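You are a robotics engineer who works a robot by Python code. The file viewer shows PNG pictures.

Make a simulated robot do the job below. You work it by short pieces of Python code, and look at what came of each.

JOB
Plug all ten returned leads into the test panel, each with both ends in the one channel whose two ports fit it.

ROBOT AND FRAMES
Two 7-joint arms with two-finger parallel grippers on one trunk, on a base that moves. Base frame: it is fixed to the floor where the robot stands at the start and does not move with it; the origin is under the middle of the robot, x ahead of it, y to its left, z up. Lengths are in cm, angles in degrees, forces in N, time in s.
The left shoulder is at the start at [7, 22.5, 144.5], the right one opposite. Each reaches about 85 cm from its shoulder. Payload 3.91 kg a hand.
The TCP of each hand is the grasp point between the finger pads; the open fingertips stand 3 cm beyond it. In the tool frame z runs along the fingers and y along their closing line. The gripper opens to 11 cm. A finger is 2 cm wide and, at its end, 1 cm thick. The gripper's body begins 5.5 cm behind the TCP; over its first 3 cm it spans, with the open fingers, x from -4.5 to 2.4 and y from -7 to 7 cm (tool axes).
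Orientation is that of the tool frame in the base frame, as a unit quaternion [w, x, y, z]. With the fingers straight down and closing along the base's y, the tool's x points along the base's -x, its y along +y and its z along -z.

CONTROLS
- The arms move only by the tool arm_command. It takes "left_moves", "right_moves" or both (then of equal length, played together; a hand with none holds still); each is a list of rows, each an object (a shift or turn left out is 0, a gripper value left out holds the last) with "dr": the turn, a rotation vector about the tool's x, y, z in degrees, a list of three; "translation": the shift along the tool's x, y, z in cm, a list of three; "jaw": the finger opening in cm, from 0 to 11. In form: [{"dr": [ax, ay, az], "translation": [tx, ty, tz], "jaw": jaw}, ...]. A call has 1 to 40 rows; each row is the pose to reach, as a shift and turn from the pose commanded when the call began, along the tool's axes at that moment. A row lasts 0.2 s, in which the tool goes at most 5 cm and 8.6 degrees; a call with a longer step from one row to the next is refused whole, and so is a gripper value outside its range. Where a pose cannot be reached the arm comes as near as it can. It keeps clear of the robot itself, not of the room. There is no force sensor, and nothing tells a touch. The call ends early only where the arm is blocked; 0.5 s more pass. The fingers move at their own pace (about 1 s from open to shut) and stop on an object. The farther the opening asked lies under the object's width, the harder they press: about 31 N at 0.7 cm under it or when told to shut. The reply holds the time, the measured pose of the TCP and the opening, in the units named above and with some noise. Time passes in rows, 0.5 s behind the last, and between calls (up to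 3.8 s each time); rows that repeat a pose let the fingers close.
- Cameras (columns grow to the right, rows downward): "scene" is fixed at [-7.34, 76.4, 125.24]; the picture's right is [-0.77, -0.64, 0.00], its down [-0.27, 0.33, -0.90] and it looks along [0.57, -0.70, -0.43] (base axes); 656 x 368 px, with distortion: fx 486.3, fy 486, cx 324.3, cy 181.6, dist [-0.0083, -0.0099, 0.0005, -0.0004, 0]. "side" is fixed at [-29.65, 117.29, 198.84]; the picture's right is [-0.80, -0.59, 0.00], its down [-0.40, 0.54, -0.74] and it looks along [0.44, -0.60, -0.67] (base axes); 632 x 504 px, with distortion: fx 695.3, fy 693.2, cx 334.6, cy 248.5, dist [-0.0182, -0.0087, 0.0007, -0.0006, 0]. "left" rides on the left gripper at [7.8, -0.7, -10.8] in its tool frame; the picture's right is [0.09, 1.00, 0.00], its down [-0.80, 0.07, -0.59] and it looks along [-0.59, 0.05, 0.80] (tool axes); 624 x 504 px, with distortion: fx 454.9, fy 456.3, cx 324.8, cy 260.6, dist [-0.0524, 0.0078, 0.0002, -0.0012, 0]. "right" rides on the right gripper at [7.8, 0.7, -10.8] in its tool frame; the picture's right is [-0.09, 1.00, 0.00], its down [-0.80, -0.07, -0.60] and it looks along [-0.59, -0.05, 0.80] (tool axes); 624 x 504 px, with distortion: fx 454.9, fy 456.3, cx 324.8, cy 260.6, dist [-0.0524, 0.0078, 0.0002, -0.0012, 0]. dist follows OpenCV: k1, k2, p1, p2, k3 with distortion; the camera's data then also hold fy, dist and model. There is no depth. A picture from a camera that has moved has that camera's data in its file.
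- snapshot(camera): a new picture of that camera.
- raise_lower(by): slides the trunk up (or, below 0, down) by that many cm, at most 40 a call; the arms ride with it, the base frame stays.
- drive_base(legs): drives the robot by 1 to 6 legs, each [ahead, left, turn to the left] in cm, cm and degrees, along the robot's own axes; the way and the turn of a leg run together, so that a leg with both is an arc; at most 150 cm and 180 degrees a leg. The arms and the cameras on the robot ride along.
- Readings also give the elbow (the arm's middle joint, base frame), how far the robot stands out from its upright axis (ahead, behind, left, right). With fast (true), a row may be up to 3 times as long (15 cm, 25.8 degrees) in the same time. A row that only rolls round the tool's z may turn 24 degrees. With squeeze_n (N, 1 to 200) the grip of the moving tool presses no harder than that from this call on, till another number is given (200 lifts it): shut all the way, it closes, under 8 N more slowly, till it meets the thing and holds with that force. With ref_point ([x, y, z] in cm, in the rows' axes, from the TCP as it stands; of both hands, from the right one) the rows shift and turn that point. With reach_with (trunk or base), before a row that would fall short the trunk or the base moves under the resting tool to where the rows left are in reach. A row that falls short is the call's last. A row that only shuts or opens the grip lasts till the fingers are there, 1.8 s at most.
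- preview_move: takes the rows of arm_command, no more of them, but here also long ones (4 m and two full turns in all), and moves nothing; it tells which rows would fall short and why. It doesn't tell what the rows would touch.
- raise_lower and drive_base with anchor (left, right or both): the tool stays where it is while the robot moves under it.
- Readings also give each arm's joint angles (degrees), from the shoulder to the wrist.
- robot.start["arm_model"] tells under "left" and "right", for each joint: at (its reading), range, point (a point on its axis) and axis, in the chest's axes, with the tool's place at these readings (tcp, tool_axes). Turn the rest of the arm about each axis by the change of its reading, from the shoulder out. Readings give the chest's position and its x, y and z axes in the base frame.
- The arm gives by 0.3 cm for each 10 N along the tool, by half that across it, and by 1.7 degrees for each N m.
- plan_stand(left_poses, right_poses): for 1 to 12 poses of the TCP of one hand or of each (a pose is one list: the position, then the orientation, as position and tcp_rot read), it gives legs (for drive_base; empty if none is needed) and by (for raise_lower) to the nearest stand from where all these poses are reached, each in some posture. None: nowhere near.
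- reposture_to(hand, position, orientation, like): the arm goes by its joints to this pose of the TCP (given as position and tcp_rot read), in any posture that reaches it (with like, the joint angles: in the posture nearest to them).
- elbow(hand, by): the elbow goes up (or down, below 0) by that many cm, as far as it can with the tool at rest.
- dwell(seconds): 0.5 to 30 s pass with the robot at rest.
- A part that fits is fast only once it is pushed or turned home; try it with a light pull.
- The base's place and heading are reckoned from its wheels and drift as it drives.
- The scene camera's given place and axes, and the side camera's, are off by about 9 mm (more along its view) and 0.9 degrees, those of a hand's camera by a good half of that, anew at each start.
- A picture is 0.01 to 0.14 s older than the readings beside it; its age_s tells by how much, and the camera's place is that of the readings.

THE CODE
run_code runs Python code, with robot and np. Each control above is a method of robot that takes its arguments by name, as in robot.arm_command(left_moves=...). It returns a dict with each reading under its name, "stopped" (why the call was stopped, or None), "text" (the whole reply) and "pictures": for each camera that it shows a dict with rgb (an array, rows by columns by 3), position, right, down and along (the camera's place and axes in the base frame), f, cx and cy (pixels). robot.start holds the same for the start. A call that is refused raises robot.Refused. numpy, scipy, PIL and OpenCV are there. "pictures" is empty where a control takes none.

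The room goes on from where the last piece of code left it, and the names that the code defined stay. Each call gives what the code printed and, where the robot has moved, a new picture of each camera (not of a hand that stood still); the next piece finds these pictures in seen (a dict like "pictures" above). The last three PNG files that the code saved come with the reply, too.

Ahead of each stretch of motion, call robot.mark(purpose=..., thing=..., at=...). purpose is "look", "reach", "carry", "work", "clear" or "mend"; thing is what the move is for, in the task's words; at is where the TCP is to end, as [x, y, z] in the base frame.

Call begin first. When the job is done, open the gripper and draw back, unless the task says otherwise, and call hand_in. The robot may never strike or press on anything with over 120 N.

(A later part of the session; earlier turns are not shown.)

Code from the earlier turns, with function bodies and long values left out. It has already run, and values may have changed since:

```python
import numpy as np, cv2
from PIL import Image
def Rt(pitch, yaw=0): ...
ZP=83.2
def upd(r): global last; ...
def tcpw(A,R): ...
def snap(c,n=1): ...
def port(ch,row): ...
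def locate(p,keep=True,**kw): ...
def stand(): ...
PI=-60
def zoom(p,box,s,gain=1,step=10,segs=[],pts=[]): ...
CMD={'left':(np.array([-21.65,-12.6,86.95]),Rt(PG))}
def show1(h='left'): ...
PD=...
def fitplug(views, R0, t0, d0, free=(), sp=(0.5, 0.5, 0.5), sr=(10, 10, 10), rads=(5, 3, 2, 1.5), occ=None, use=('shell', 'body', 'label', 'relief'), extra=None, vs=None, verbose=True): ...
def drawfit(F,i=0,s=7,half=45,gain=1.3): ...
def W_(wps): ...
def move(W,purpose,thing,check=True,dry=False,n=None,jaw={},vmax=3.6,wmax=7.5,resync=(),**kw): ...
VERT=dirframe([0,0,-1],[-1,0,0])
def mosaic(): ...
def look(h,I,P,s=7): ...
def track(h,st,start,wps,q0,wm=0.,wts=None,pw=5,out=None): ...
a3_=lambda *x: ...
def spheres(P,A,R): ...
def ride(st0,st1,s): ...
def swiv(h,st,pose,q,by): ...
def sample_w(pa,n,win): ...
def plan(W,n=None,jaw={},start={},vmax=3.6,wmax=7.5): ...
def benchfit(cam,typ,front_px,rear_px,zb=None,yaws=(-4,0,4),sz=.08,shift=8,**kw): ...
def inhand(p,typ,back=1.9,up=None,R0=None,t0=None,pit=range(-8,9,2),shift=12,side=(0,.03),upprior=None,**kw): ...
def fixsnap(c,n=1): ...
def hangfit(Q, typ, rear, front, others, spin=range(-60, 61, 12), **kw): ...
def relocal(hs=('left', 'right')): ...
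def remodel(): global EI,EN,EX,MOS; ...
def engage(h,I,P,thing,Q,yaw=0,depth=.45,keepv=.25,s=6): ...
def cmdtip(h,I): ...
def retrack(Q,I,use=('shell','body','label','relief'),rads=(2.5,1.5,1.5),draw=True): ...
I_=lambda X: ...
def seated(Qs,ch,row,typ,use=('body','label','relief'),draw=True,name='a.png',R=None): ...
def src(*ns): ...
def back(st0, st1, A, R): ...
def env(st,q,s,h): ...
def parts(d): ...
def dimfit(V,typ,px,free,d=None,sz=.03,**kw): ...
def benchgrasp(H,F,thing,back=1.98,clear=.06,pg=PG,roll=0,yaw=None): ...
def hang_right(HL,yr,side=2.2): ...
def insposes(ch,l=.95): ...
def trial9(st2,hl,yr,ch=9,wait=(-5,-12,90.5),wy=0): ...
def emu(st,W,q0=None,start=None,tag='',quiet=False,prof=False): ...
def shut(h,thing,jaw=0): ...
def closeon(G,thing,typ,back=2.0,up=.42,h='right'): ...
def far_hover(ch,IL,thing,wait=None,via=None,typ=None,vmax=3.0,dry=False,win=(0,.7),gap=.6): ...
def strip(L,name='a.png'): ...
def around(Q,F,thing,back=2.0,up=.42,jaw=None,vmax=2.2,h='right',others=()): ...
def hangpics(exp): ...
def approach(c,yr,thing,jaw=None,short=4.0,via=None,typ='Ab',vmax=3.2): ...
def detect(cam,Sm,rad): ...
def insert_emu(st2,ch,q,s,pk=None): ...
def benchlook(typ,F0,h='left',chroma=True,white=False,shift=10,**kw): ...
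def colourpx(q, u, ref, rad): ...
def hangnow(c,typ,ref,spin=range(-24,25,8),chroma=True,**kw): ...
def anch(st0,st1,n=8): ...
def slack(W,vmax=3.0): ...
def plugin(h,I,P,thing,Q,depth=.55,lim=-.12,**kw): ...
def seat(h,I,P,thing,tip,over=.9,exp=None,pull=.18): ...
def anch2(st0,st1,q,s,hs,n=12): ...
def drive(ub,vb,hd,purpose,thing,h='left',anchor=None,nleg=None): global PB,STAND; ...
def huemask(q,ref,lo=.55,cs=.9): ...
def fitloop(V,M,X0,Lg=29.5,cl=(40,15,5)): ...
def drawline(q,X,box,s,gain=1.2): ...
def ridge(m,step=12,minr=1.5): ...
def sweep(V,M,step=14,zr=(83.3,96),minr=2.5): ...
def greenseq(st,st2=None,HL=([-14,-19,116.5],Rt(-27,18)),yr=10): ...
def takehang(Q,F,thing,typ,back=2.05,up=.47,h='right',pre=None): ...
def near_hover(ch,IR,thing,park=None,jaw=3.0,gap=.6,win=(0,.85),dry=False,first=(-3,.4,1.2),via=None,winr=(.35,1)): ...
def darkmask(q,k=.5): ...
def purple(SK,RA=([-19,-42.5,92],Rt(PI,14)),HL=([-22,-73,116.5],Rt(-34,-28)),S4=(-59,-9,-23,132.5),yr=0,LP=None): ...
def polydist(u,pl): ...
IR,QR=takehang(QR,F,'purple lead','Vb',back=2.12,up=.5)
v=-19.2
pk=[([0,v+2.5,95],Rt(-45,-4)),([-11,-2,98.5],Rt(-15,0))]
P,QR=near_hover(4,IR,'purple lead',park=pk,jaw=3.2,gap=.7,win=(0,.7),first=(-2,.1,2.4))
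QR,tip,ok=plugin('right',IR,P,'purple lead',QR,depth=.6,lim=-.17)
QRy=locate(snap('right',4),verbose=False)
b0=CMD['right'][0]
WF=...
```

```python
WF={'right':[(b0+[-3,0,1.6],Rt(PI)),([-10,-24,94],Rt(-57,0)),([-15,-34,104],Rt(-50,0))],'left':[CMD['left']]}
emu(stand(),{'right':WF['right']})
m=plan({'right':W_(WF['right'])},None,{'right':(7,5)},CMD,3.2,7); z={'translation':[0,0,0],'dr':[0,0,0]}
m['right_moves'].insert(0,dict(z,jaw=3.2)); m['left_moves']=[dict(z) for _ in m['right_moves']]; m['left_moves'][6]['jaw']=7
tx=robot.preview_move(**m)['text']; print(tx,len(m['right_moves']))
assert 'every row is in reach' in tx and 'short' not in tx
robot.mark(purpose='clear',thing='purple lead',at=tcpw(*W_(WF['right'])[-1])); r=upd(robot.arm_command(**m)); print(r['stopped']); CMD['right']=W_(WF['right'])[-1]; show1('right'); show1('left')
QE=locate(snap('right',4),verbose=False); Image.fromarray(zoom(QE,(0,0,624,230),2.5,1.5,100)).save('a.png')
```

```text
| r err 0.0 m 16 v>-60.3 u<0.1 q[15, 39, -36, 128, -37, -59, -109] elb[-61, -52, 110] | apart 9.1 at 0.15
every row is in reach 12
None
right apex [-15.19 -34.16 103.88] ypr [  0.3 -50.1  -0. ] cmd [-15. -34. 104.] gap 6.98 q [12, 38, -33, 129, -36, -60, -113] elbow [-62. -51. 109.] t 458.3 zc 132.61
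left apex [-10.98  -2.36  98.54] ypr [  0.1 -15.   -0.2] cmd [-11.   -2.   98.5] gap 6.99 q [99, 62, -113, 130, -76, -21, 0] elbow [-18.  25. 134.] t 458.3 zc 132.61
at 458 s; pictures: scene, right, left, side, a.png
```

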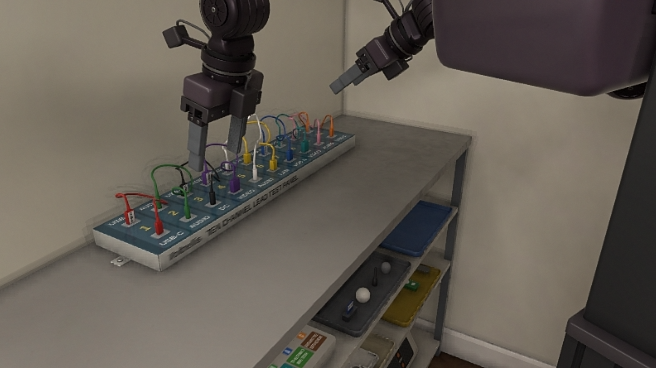

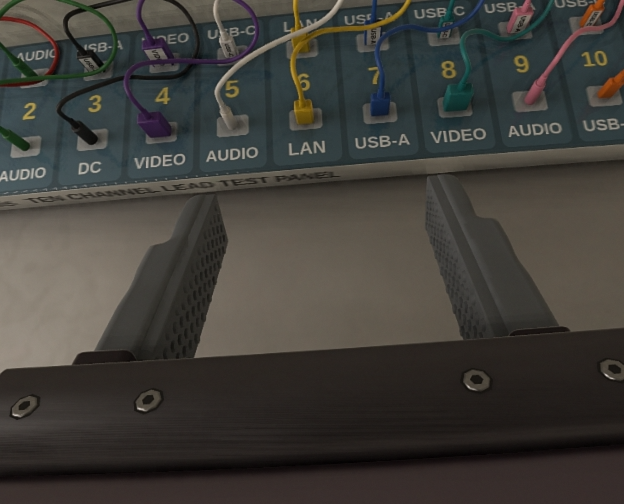

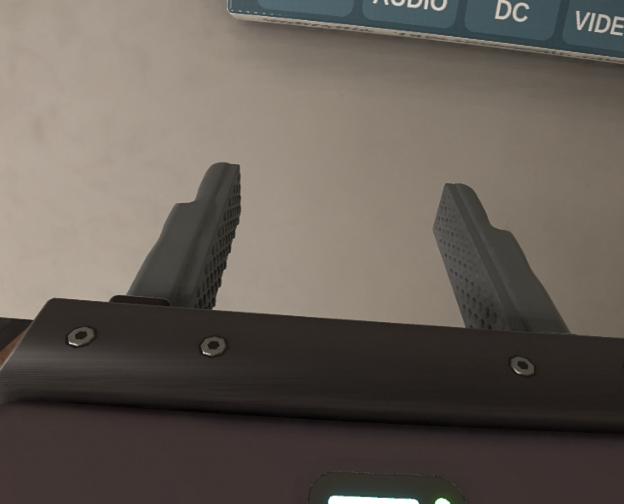

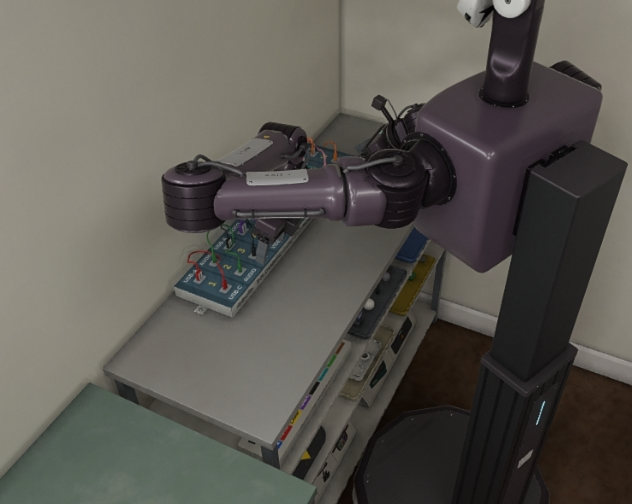

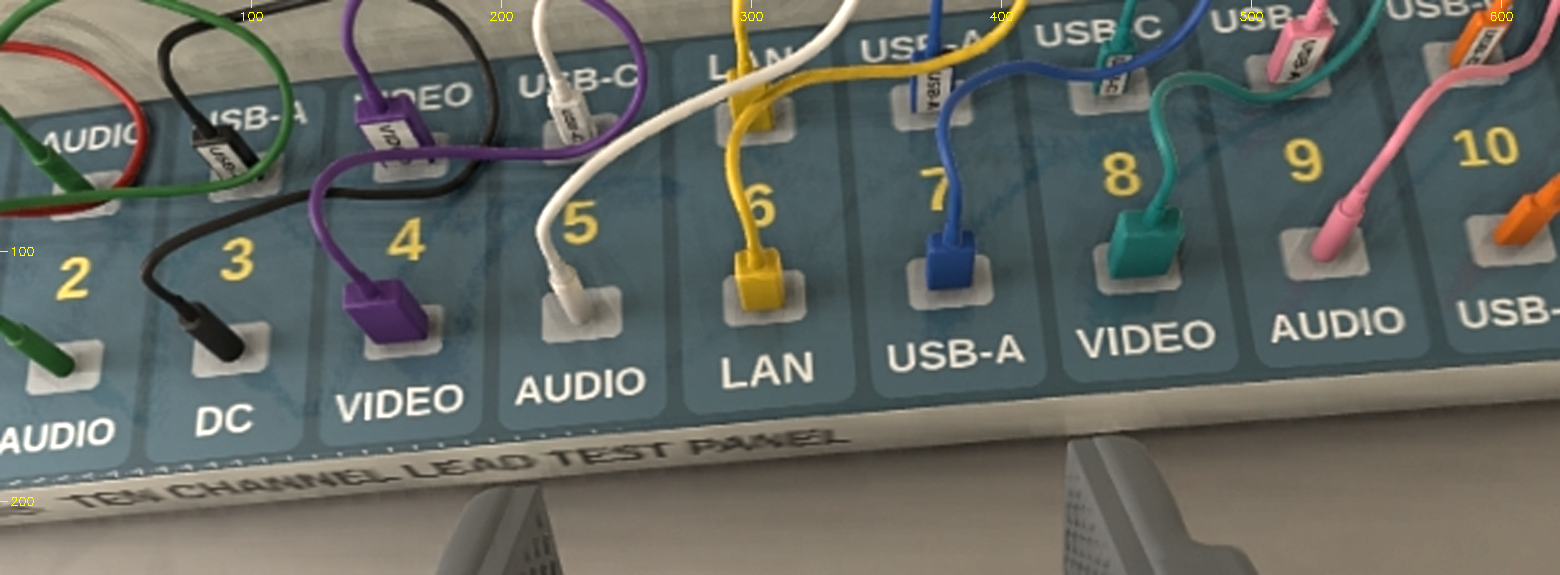

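```python
TY={1:('Cb','A'),2:('AU','AU'),3:('DC','A'),4:('Vb','V'),5:('AU','C'),6:('L','L'),7:('Ab','A'),8:('Vb','C'),9:('AU','A'),10:('Cb','C')}
S1=fixsnap('scene',6); rowsI=[]
for row in (1,0):
    L=[]
    for ch in range(1,11):
        ty=TY[ch][row]; q=S1 if ch==1 else QE; lab=ty in('A','V','C')
        qq=dict(q,chroma=not lab and ch not in(3,5)); qq.pop('_c',None)
        try: seated([qq],ch,row,ty,draw=False,use=('body','label','relief') if lab else ('body','relief'))
        except Exception as ex: print(ch,row,'no fit',type(ex).__name__)
        im=drawfit(dict(views=[q],R=VERT,ts=[port(ch,row)+[0,0,.08]],d=PD[ty]),0,*((11,14) if ch==1 else (6,26)),1.7); L.append(cv2.resize(im,(300,300)))
    rowsI+= [np.hstack(L[:5]),np.hstack(L[5:])]
Image.fromarray(np.vstack(rowsI)).save('a.png')
s0=robot.start['pictures']['scene']['rgb']; Image.fromarray(np.vstack([cv2.resize(x,None,fx=1.6,fy=1.6,interpolation=cv2.INTER_CUBIC) for x in (s0,snap('scene',2)['rgb'].astype(np.uint8))])).save('b.png')
```

```text
seated 1 1 A front [0.001 0.008 0.034] sd 0.146 tilt [-0.   0.  -0.1]
seated 2 1 AU front [-0.001  0.007 -0.063] sd 0.247 tilt [-0.  0.  0.]
seated 3 1 A front [ 0.007 -0.029  0.097] sd 0.035 tilt [ 0.2 -0.1  0.1]
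seated 4 1 V front [ 0.003 -0.019  0.14 ] sd 0.039 tilt [0.3 0.2 0.3]
seated 5 1 C front [ 0.003 -0.034  0.571] sd 0.043 tilt [ 0.3 -0.   0.2]
seated 6 1 L front [0.    0.014 0.091] sd 0.059 tilt [-0.  -0.   0.1]
seated 7 1 A front [ 0.    -0.006  0.01 ] sd 0.047 tilt [-0.1 -0.1 -0. ]
seated 8 1 C front [0.003 0.039 0.05 ] sd 0.048 tilt [-0.1  0.1 -0.1]
seated 9 1 A front [-0.001 -0.001  0.1  ] sd 0.030 tilt [0.2 0.1 0.2]
seated 10 1 C front [0.007 0.037 0.081] sd 0.039 tilt [-0.2  0.5 -0.3]
seated 1 0 Cb front [0.005 0.025 0.161] sd 0.072 tilt [-0.3  0.2  0. ]
seated 2 0 AU front [ 0.001 -0.002 -0.086] sd 0.267 tilt [0.  0.1 0. ]
seated 3 0 DC front [-0.001  0.003 -0.053] sd 0.086 tilt [0.1 0.  0. ]
seated 4 0 Vb front [-0.001  0.01   0.118] sd 0.046 tilt [-0.1 -0.2 -0.1]
seated 5 0 AU front [-0.     0.006  0.187] sd 0.201 tilt [-0.  0.  0.]
seated 6 0 L front [-0.001  0.027  0.044] sd 0.063 tilt [-0.2 -0.1  0. ]
seated 7 0 Ab front [0.003 0.041 0.129] sd 0.045 tilt [-0.4 -0.1 -0. ]
seated 8 0 Vb front [0.005 0.037 0.078] sd 0.043 tilt [-0.5  0.   0. ]
seated 9 0 AU front [0.007 0.039 0.092] sd 0.063 tilt [-0.4  0.4 -0. ]
seated 10 0 Cb front [0.009 0.031 0.065] sd 0.043 tilt [-0.3  0.3  0. ]
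at 458 s; pictures: a.png, b.png
```

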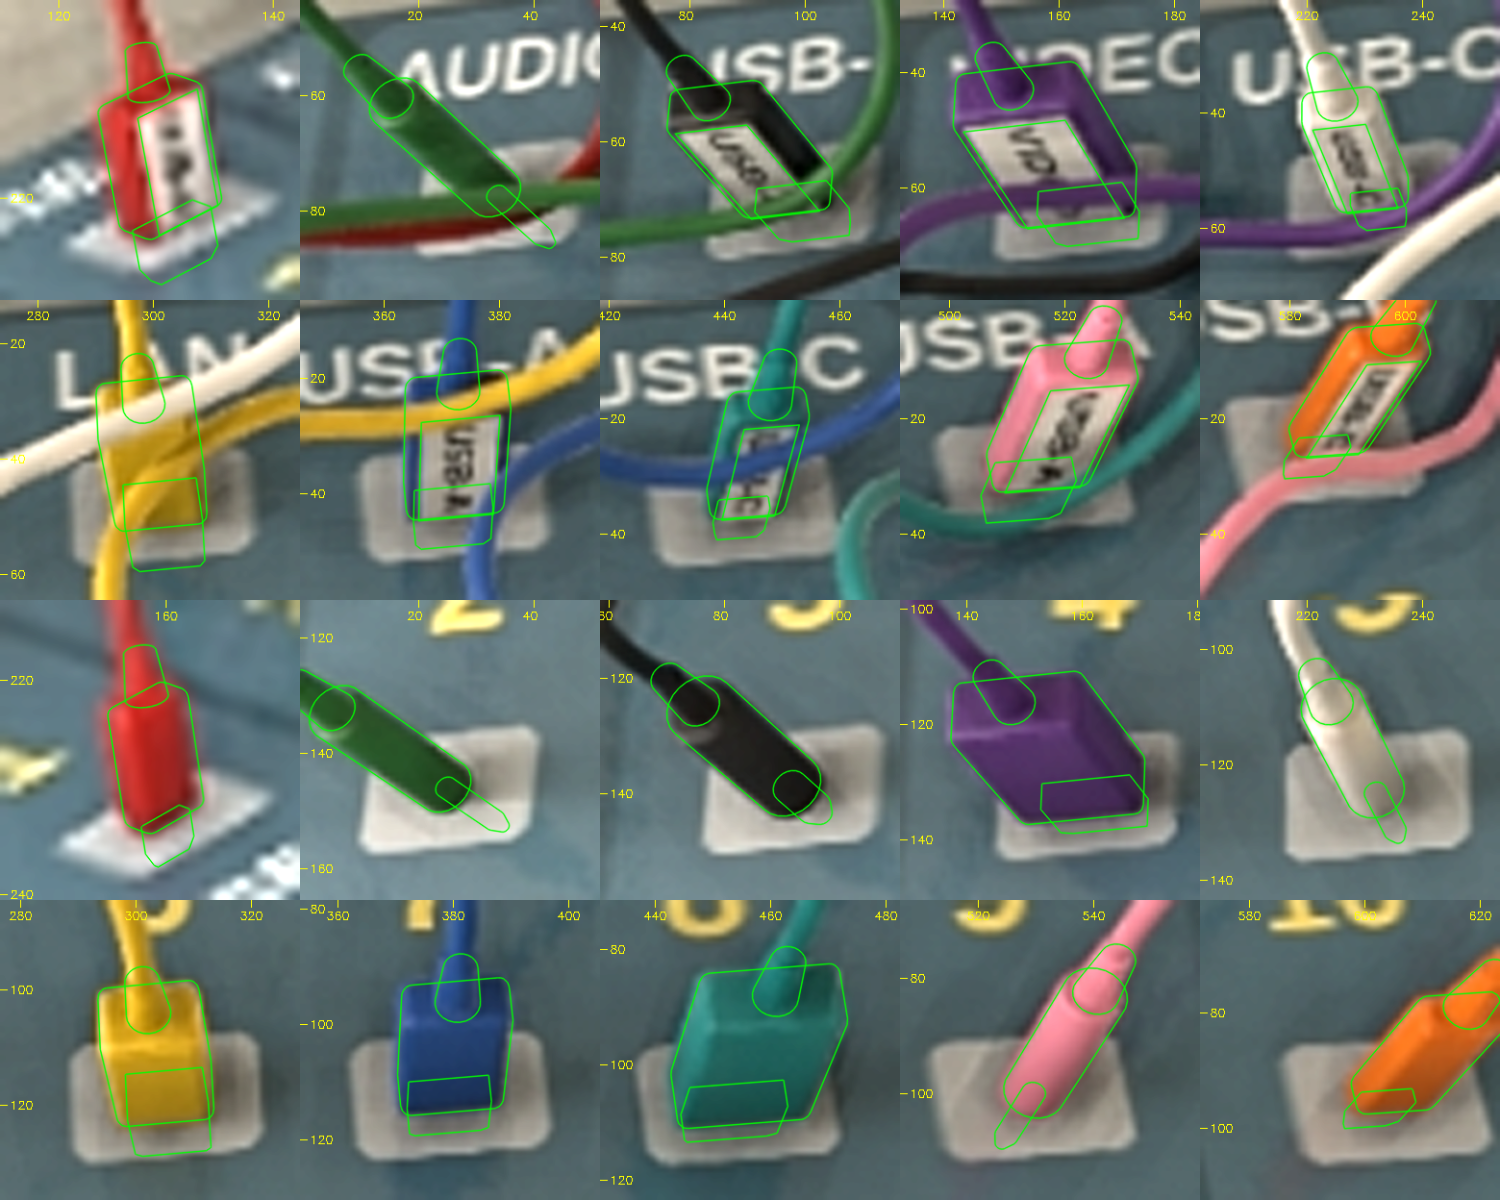

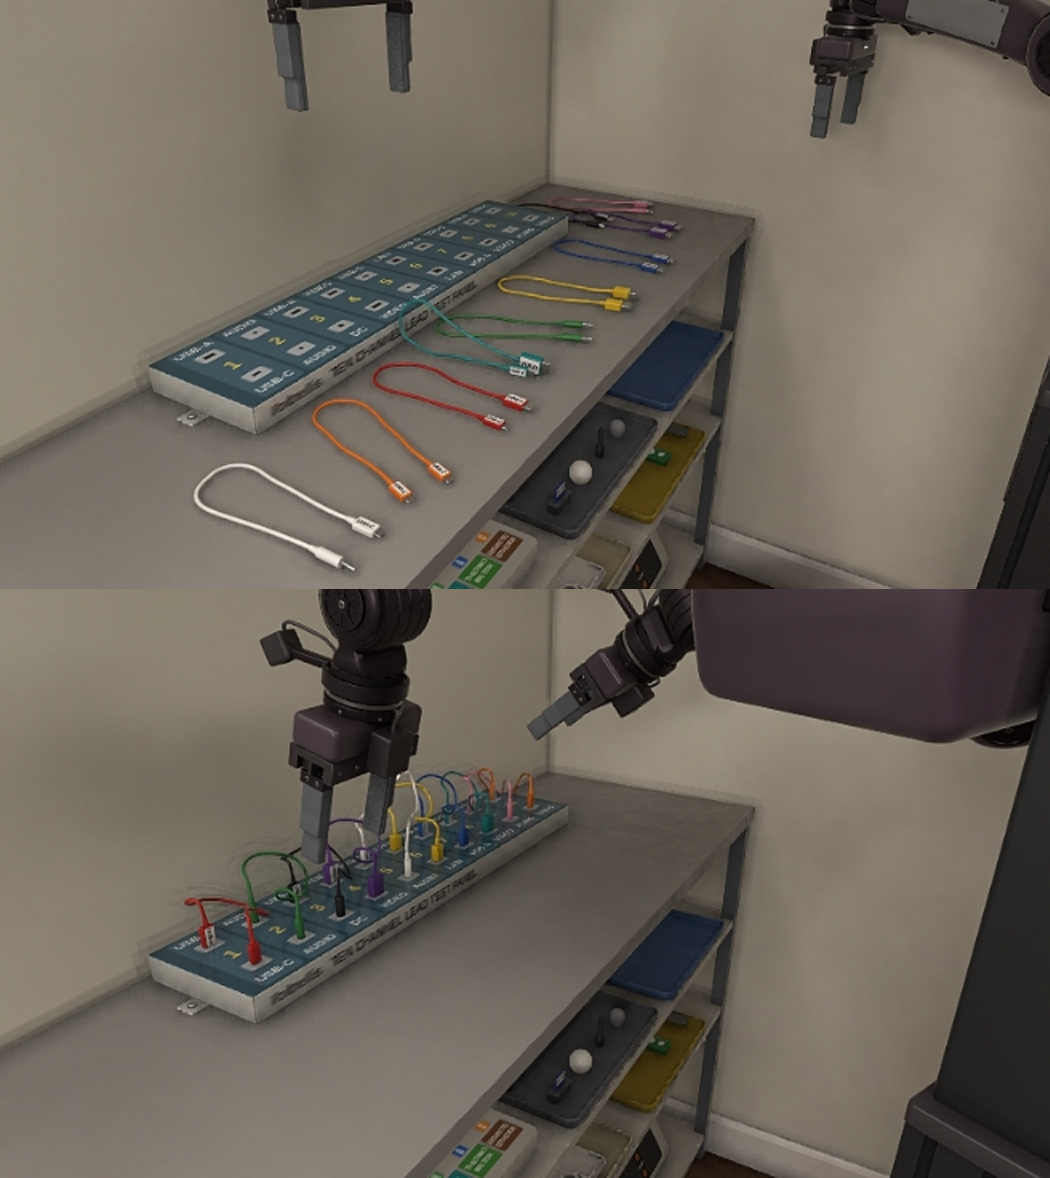

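```python
L=[]
for z in (.1,.57):
    L.append(np.hstack([drawfit(dict(views=[QE],R=VERT,ts=[port(5,1)+[0,0,z]],d=PD['C']),0,13,22,1.15),cv2.resize(drawfit(dict(views=[QRy],R=VERT,ts=[port(5,1)+[0,0,z]],d=PD['C']),0,7,40,1.15),(572,572))]))
Image.fromarray(np.vstack(L)).save('a.png')
seated([QRy],5,1,'C',draw=False)
Fz=fitplug([dict(QE,floor=ZP+.15)],VERT,port(5,1)+[0,0,.1],PD['C'],sp=(.3,.03,.015),sr=(.7,.7,.7),rads=(1.5,1.2,1.2),use=('body','relief')); print((Fz['t']-port(5,1)).round(2))
```

```text
seated 5 1 C front [-0.007 -0.     0.162] sd 0.019 tilt [-0.4  0.6  0.7]
fit n 25 chi 0.68 dx [-0.15  0.01 -0.    0.02 -0.06  0.  ] sd [0.1  0.02 0.01 0.7  0.69 0.59] {}
[ 0.   -0.01  0.25]
at 458 s; pictures: a.png
```

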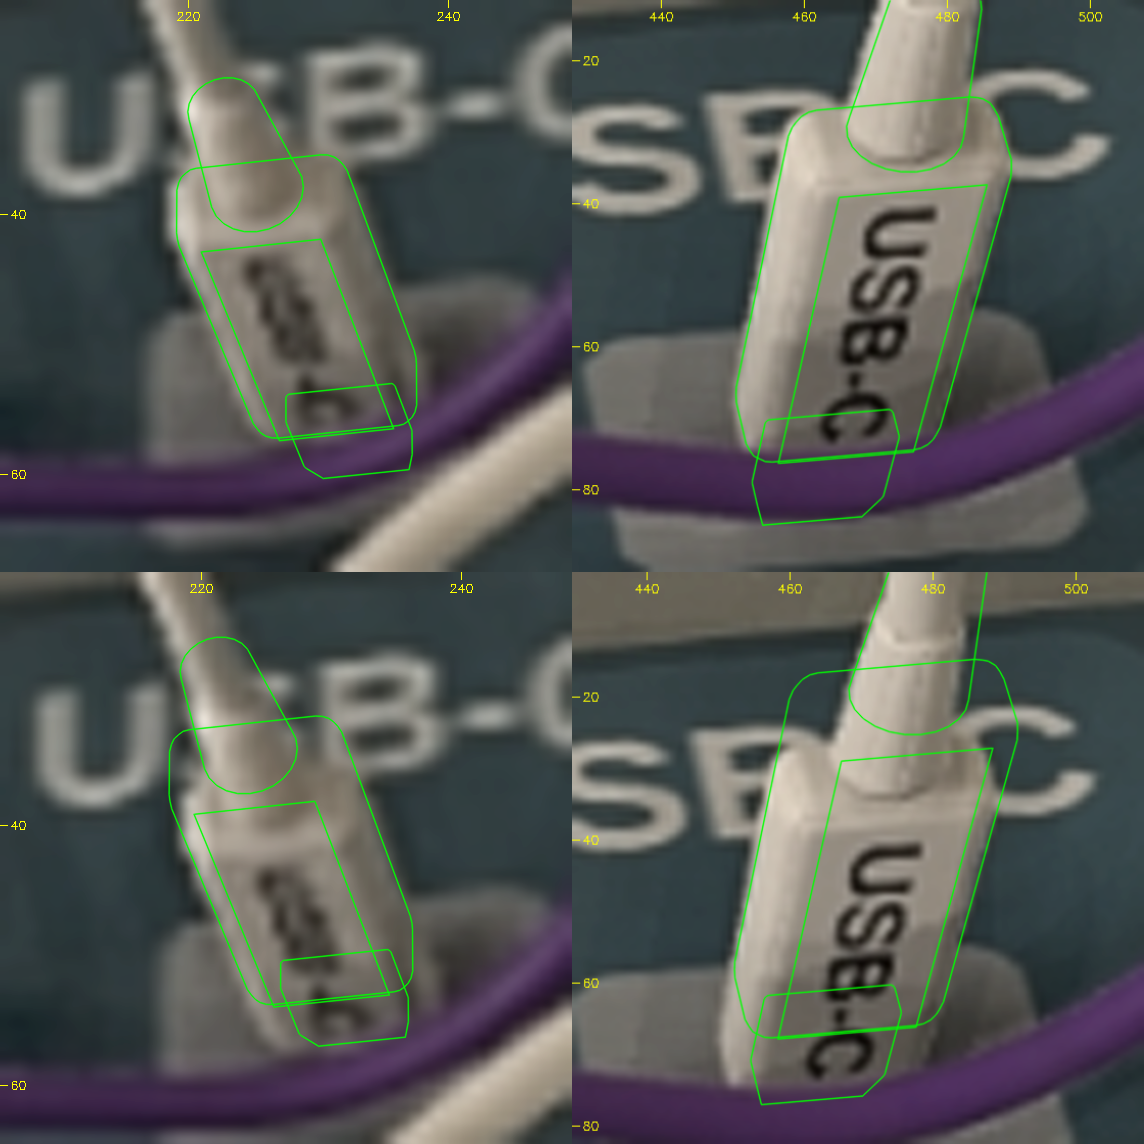

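Request:
hand_in()

```text
Handed in.
```

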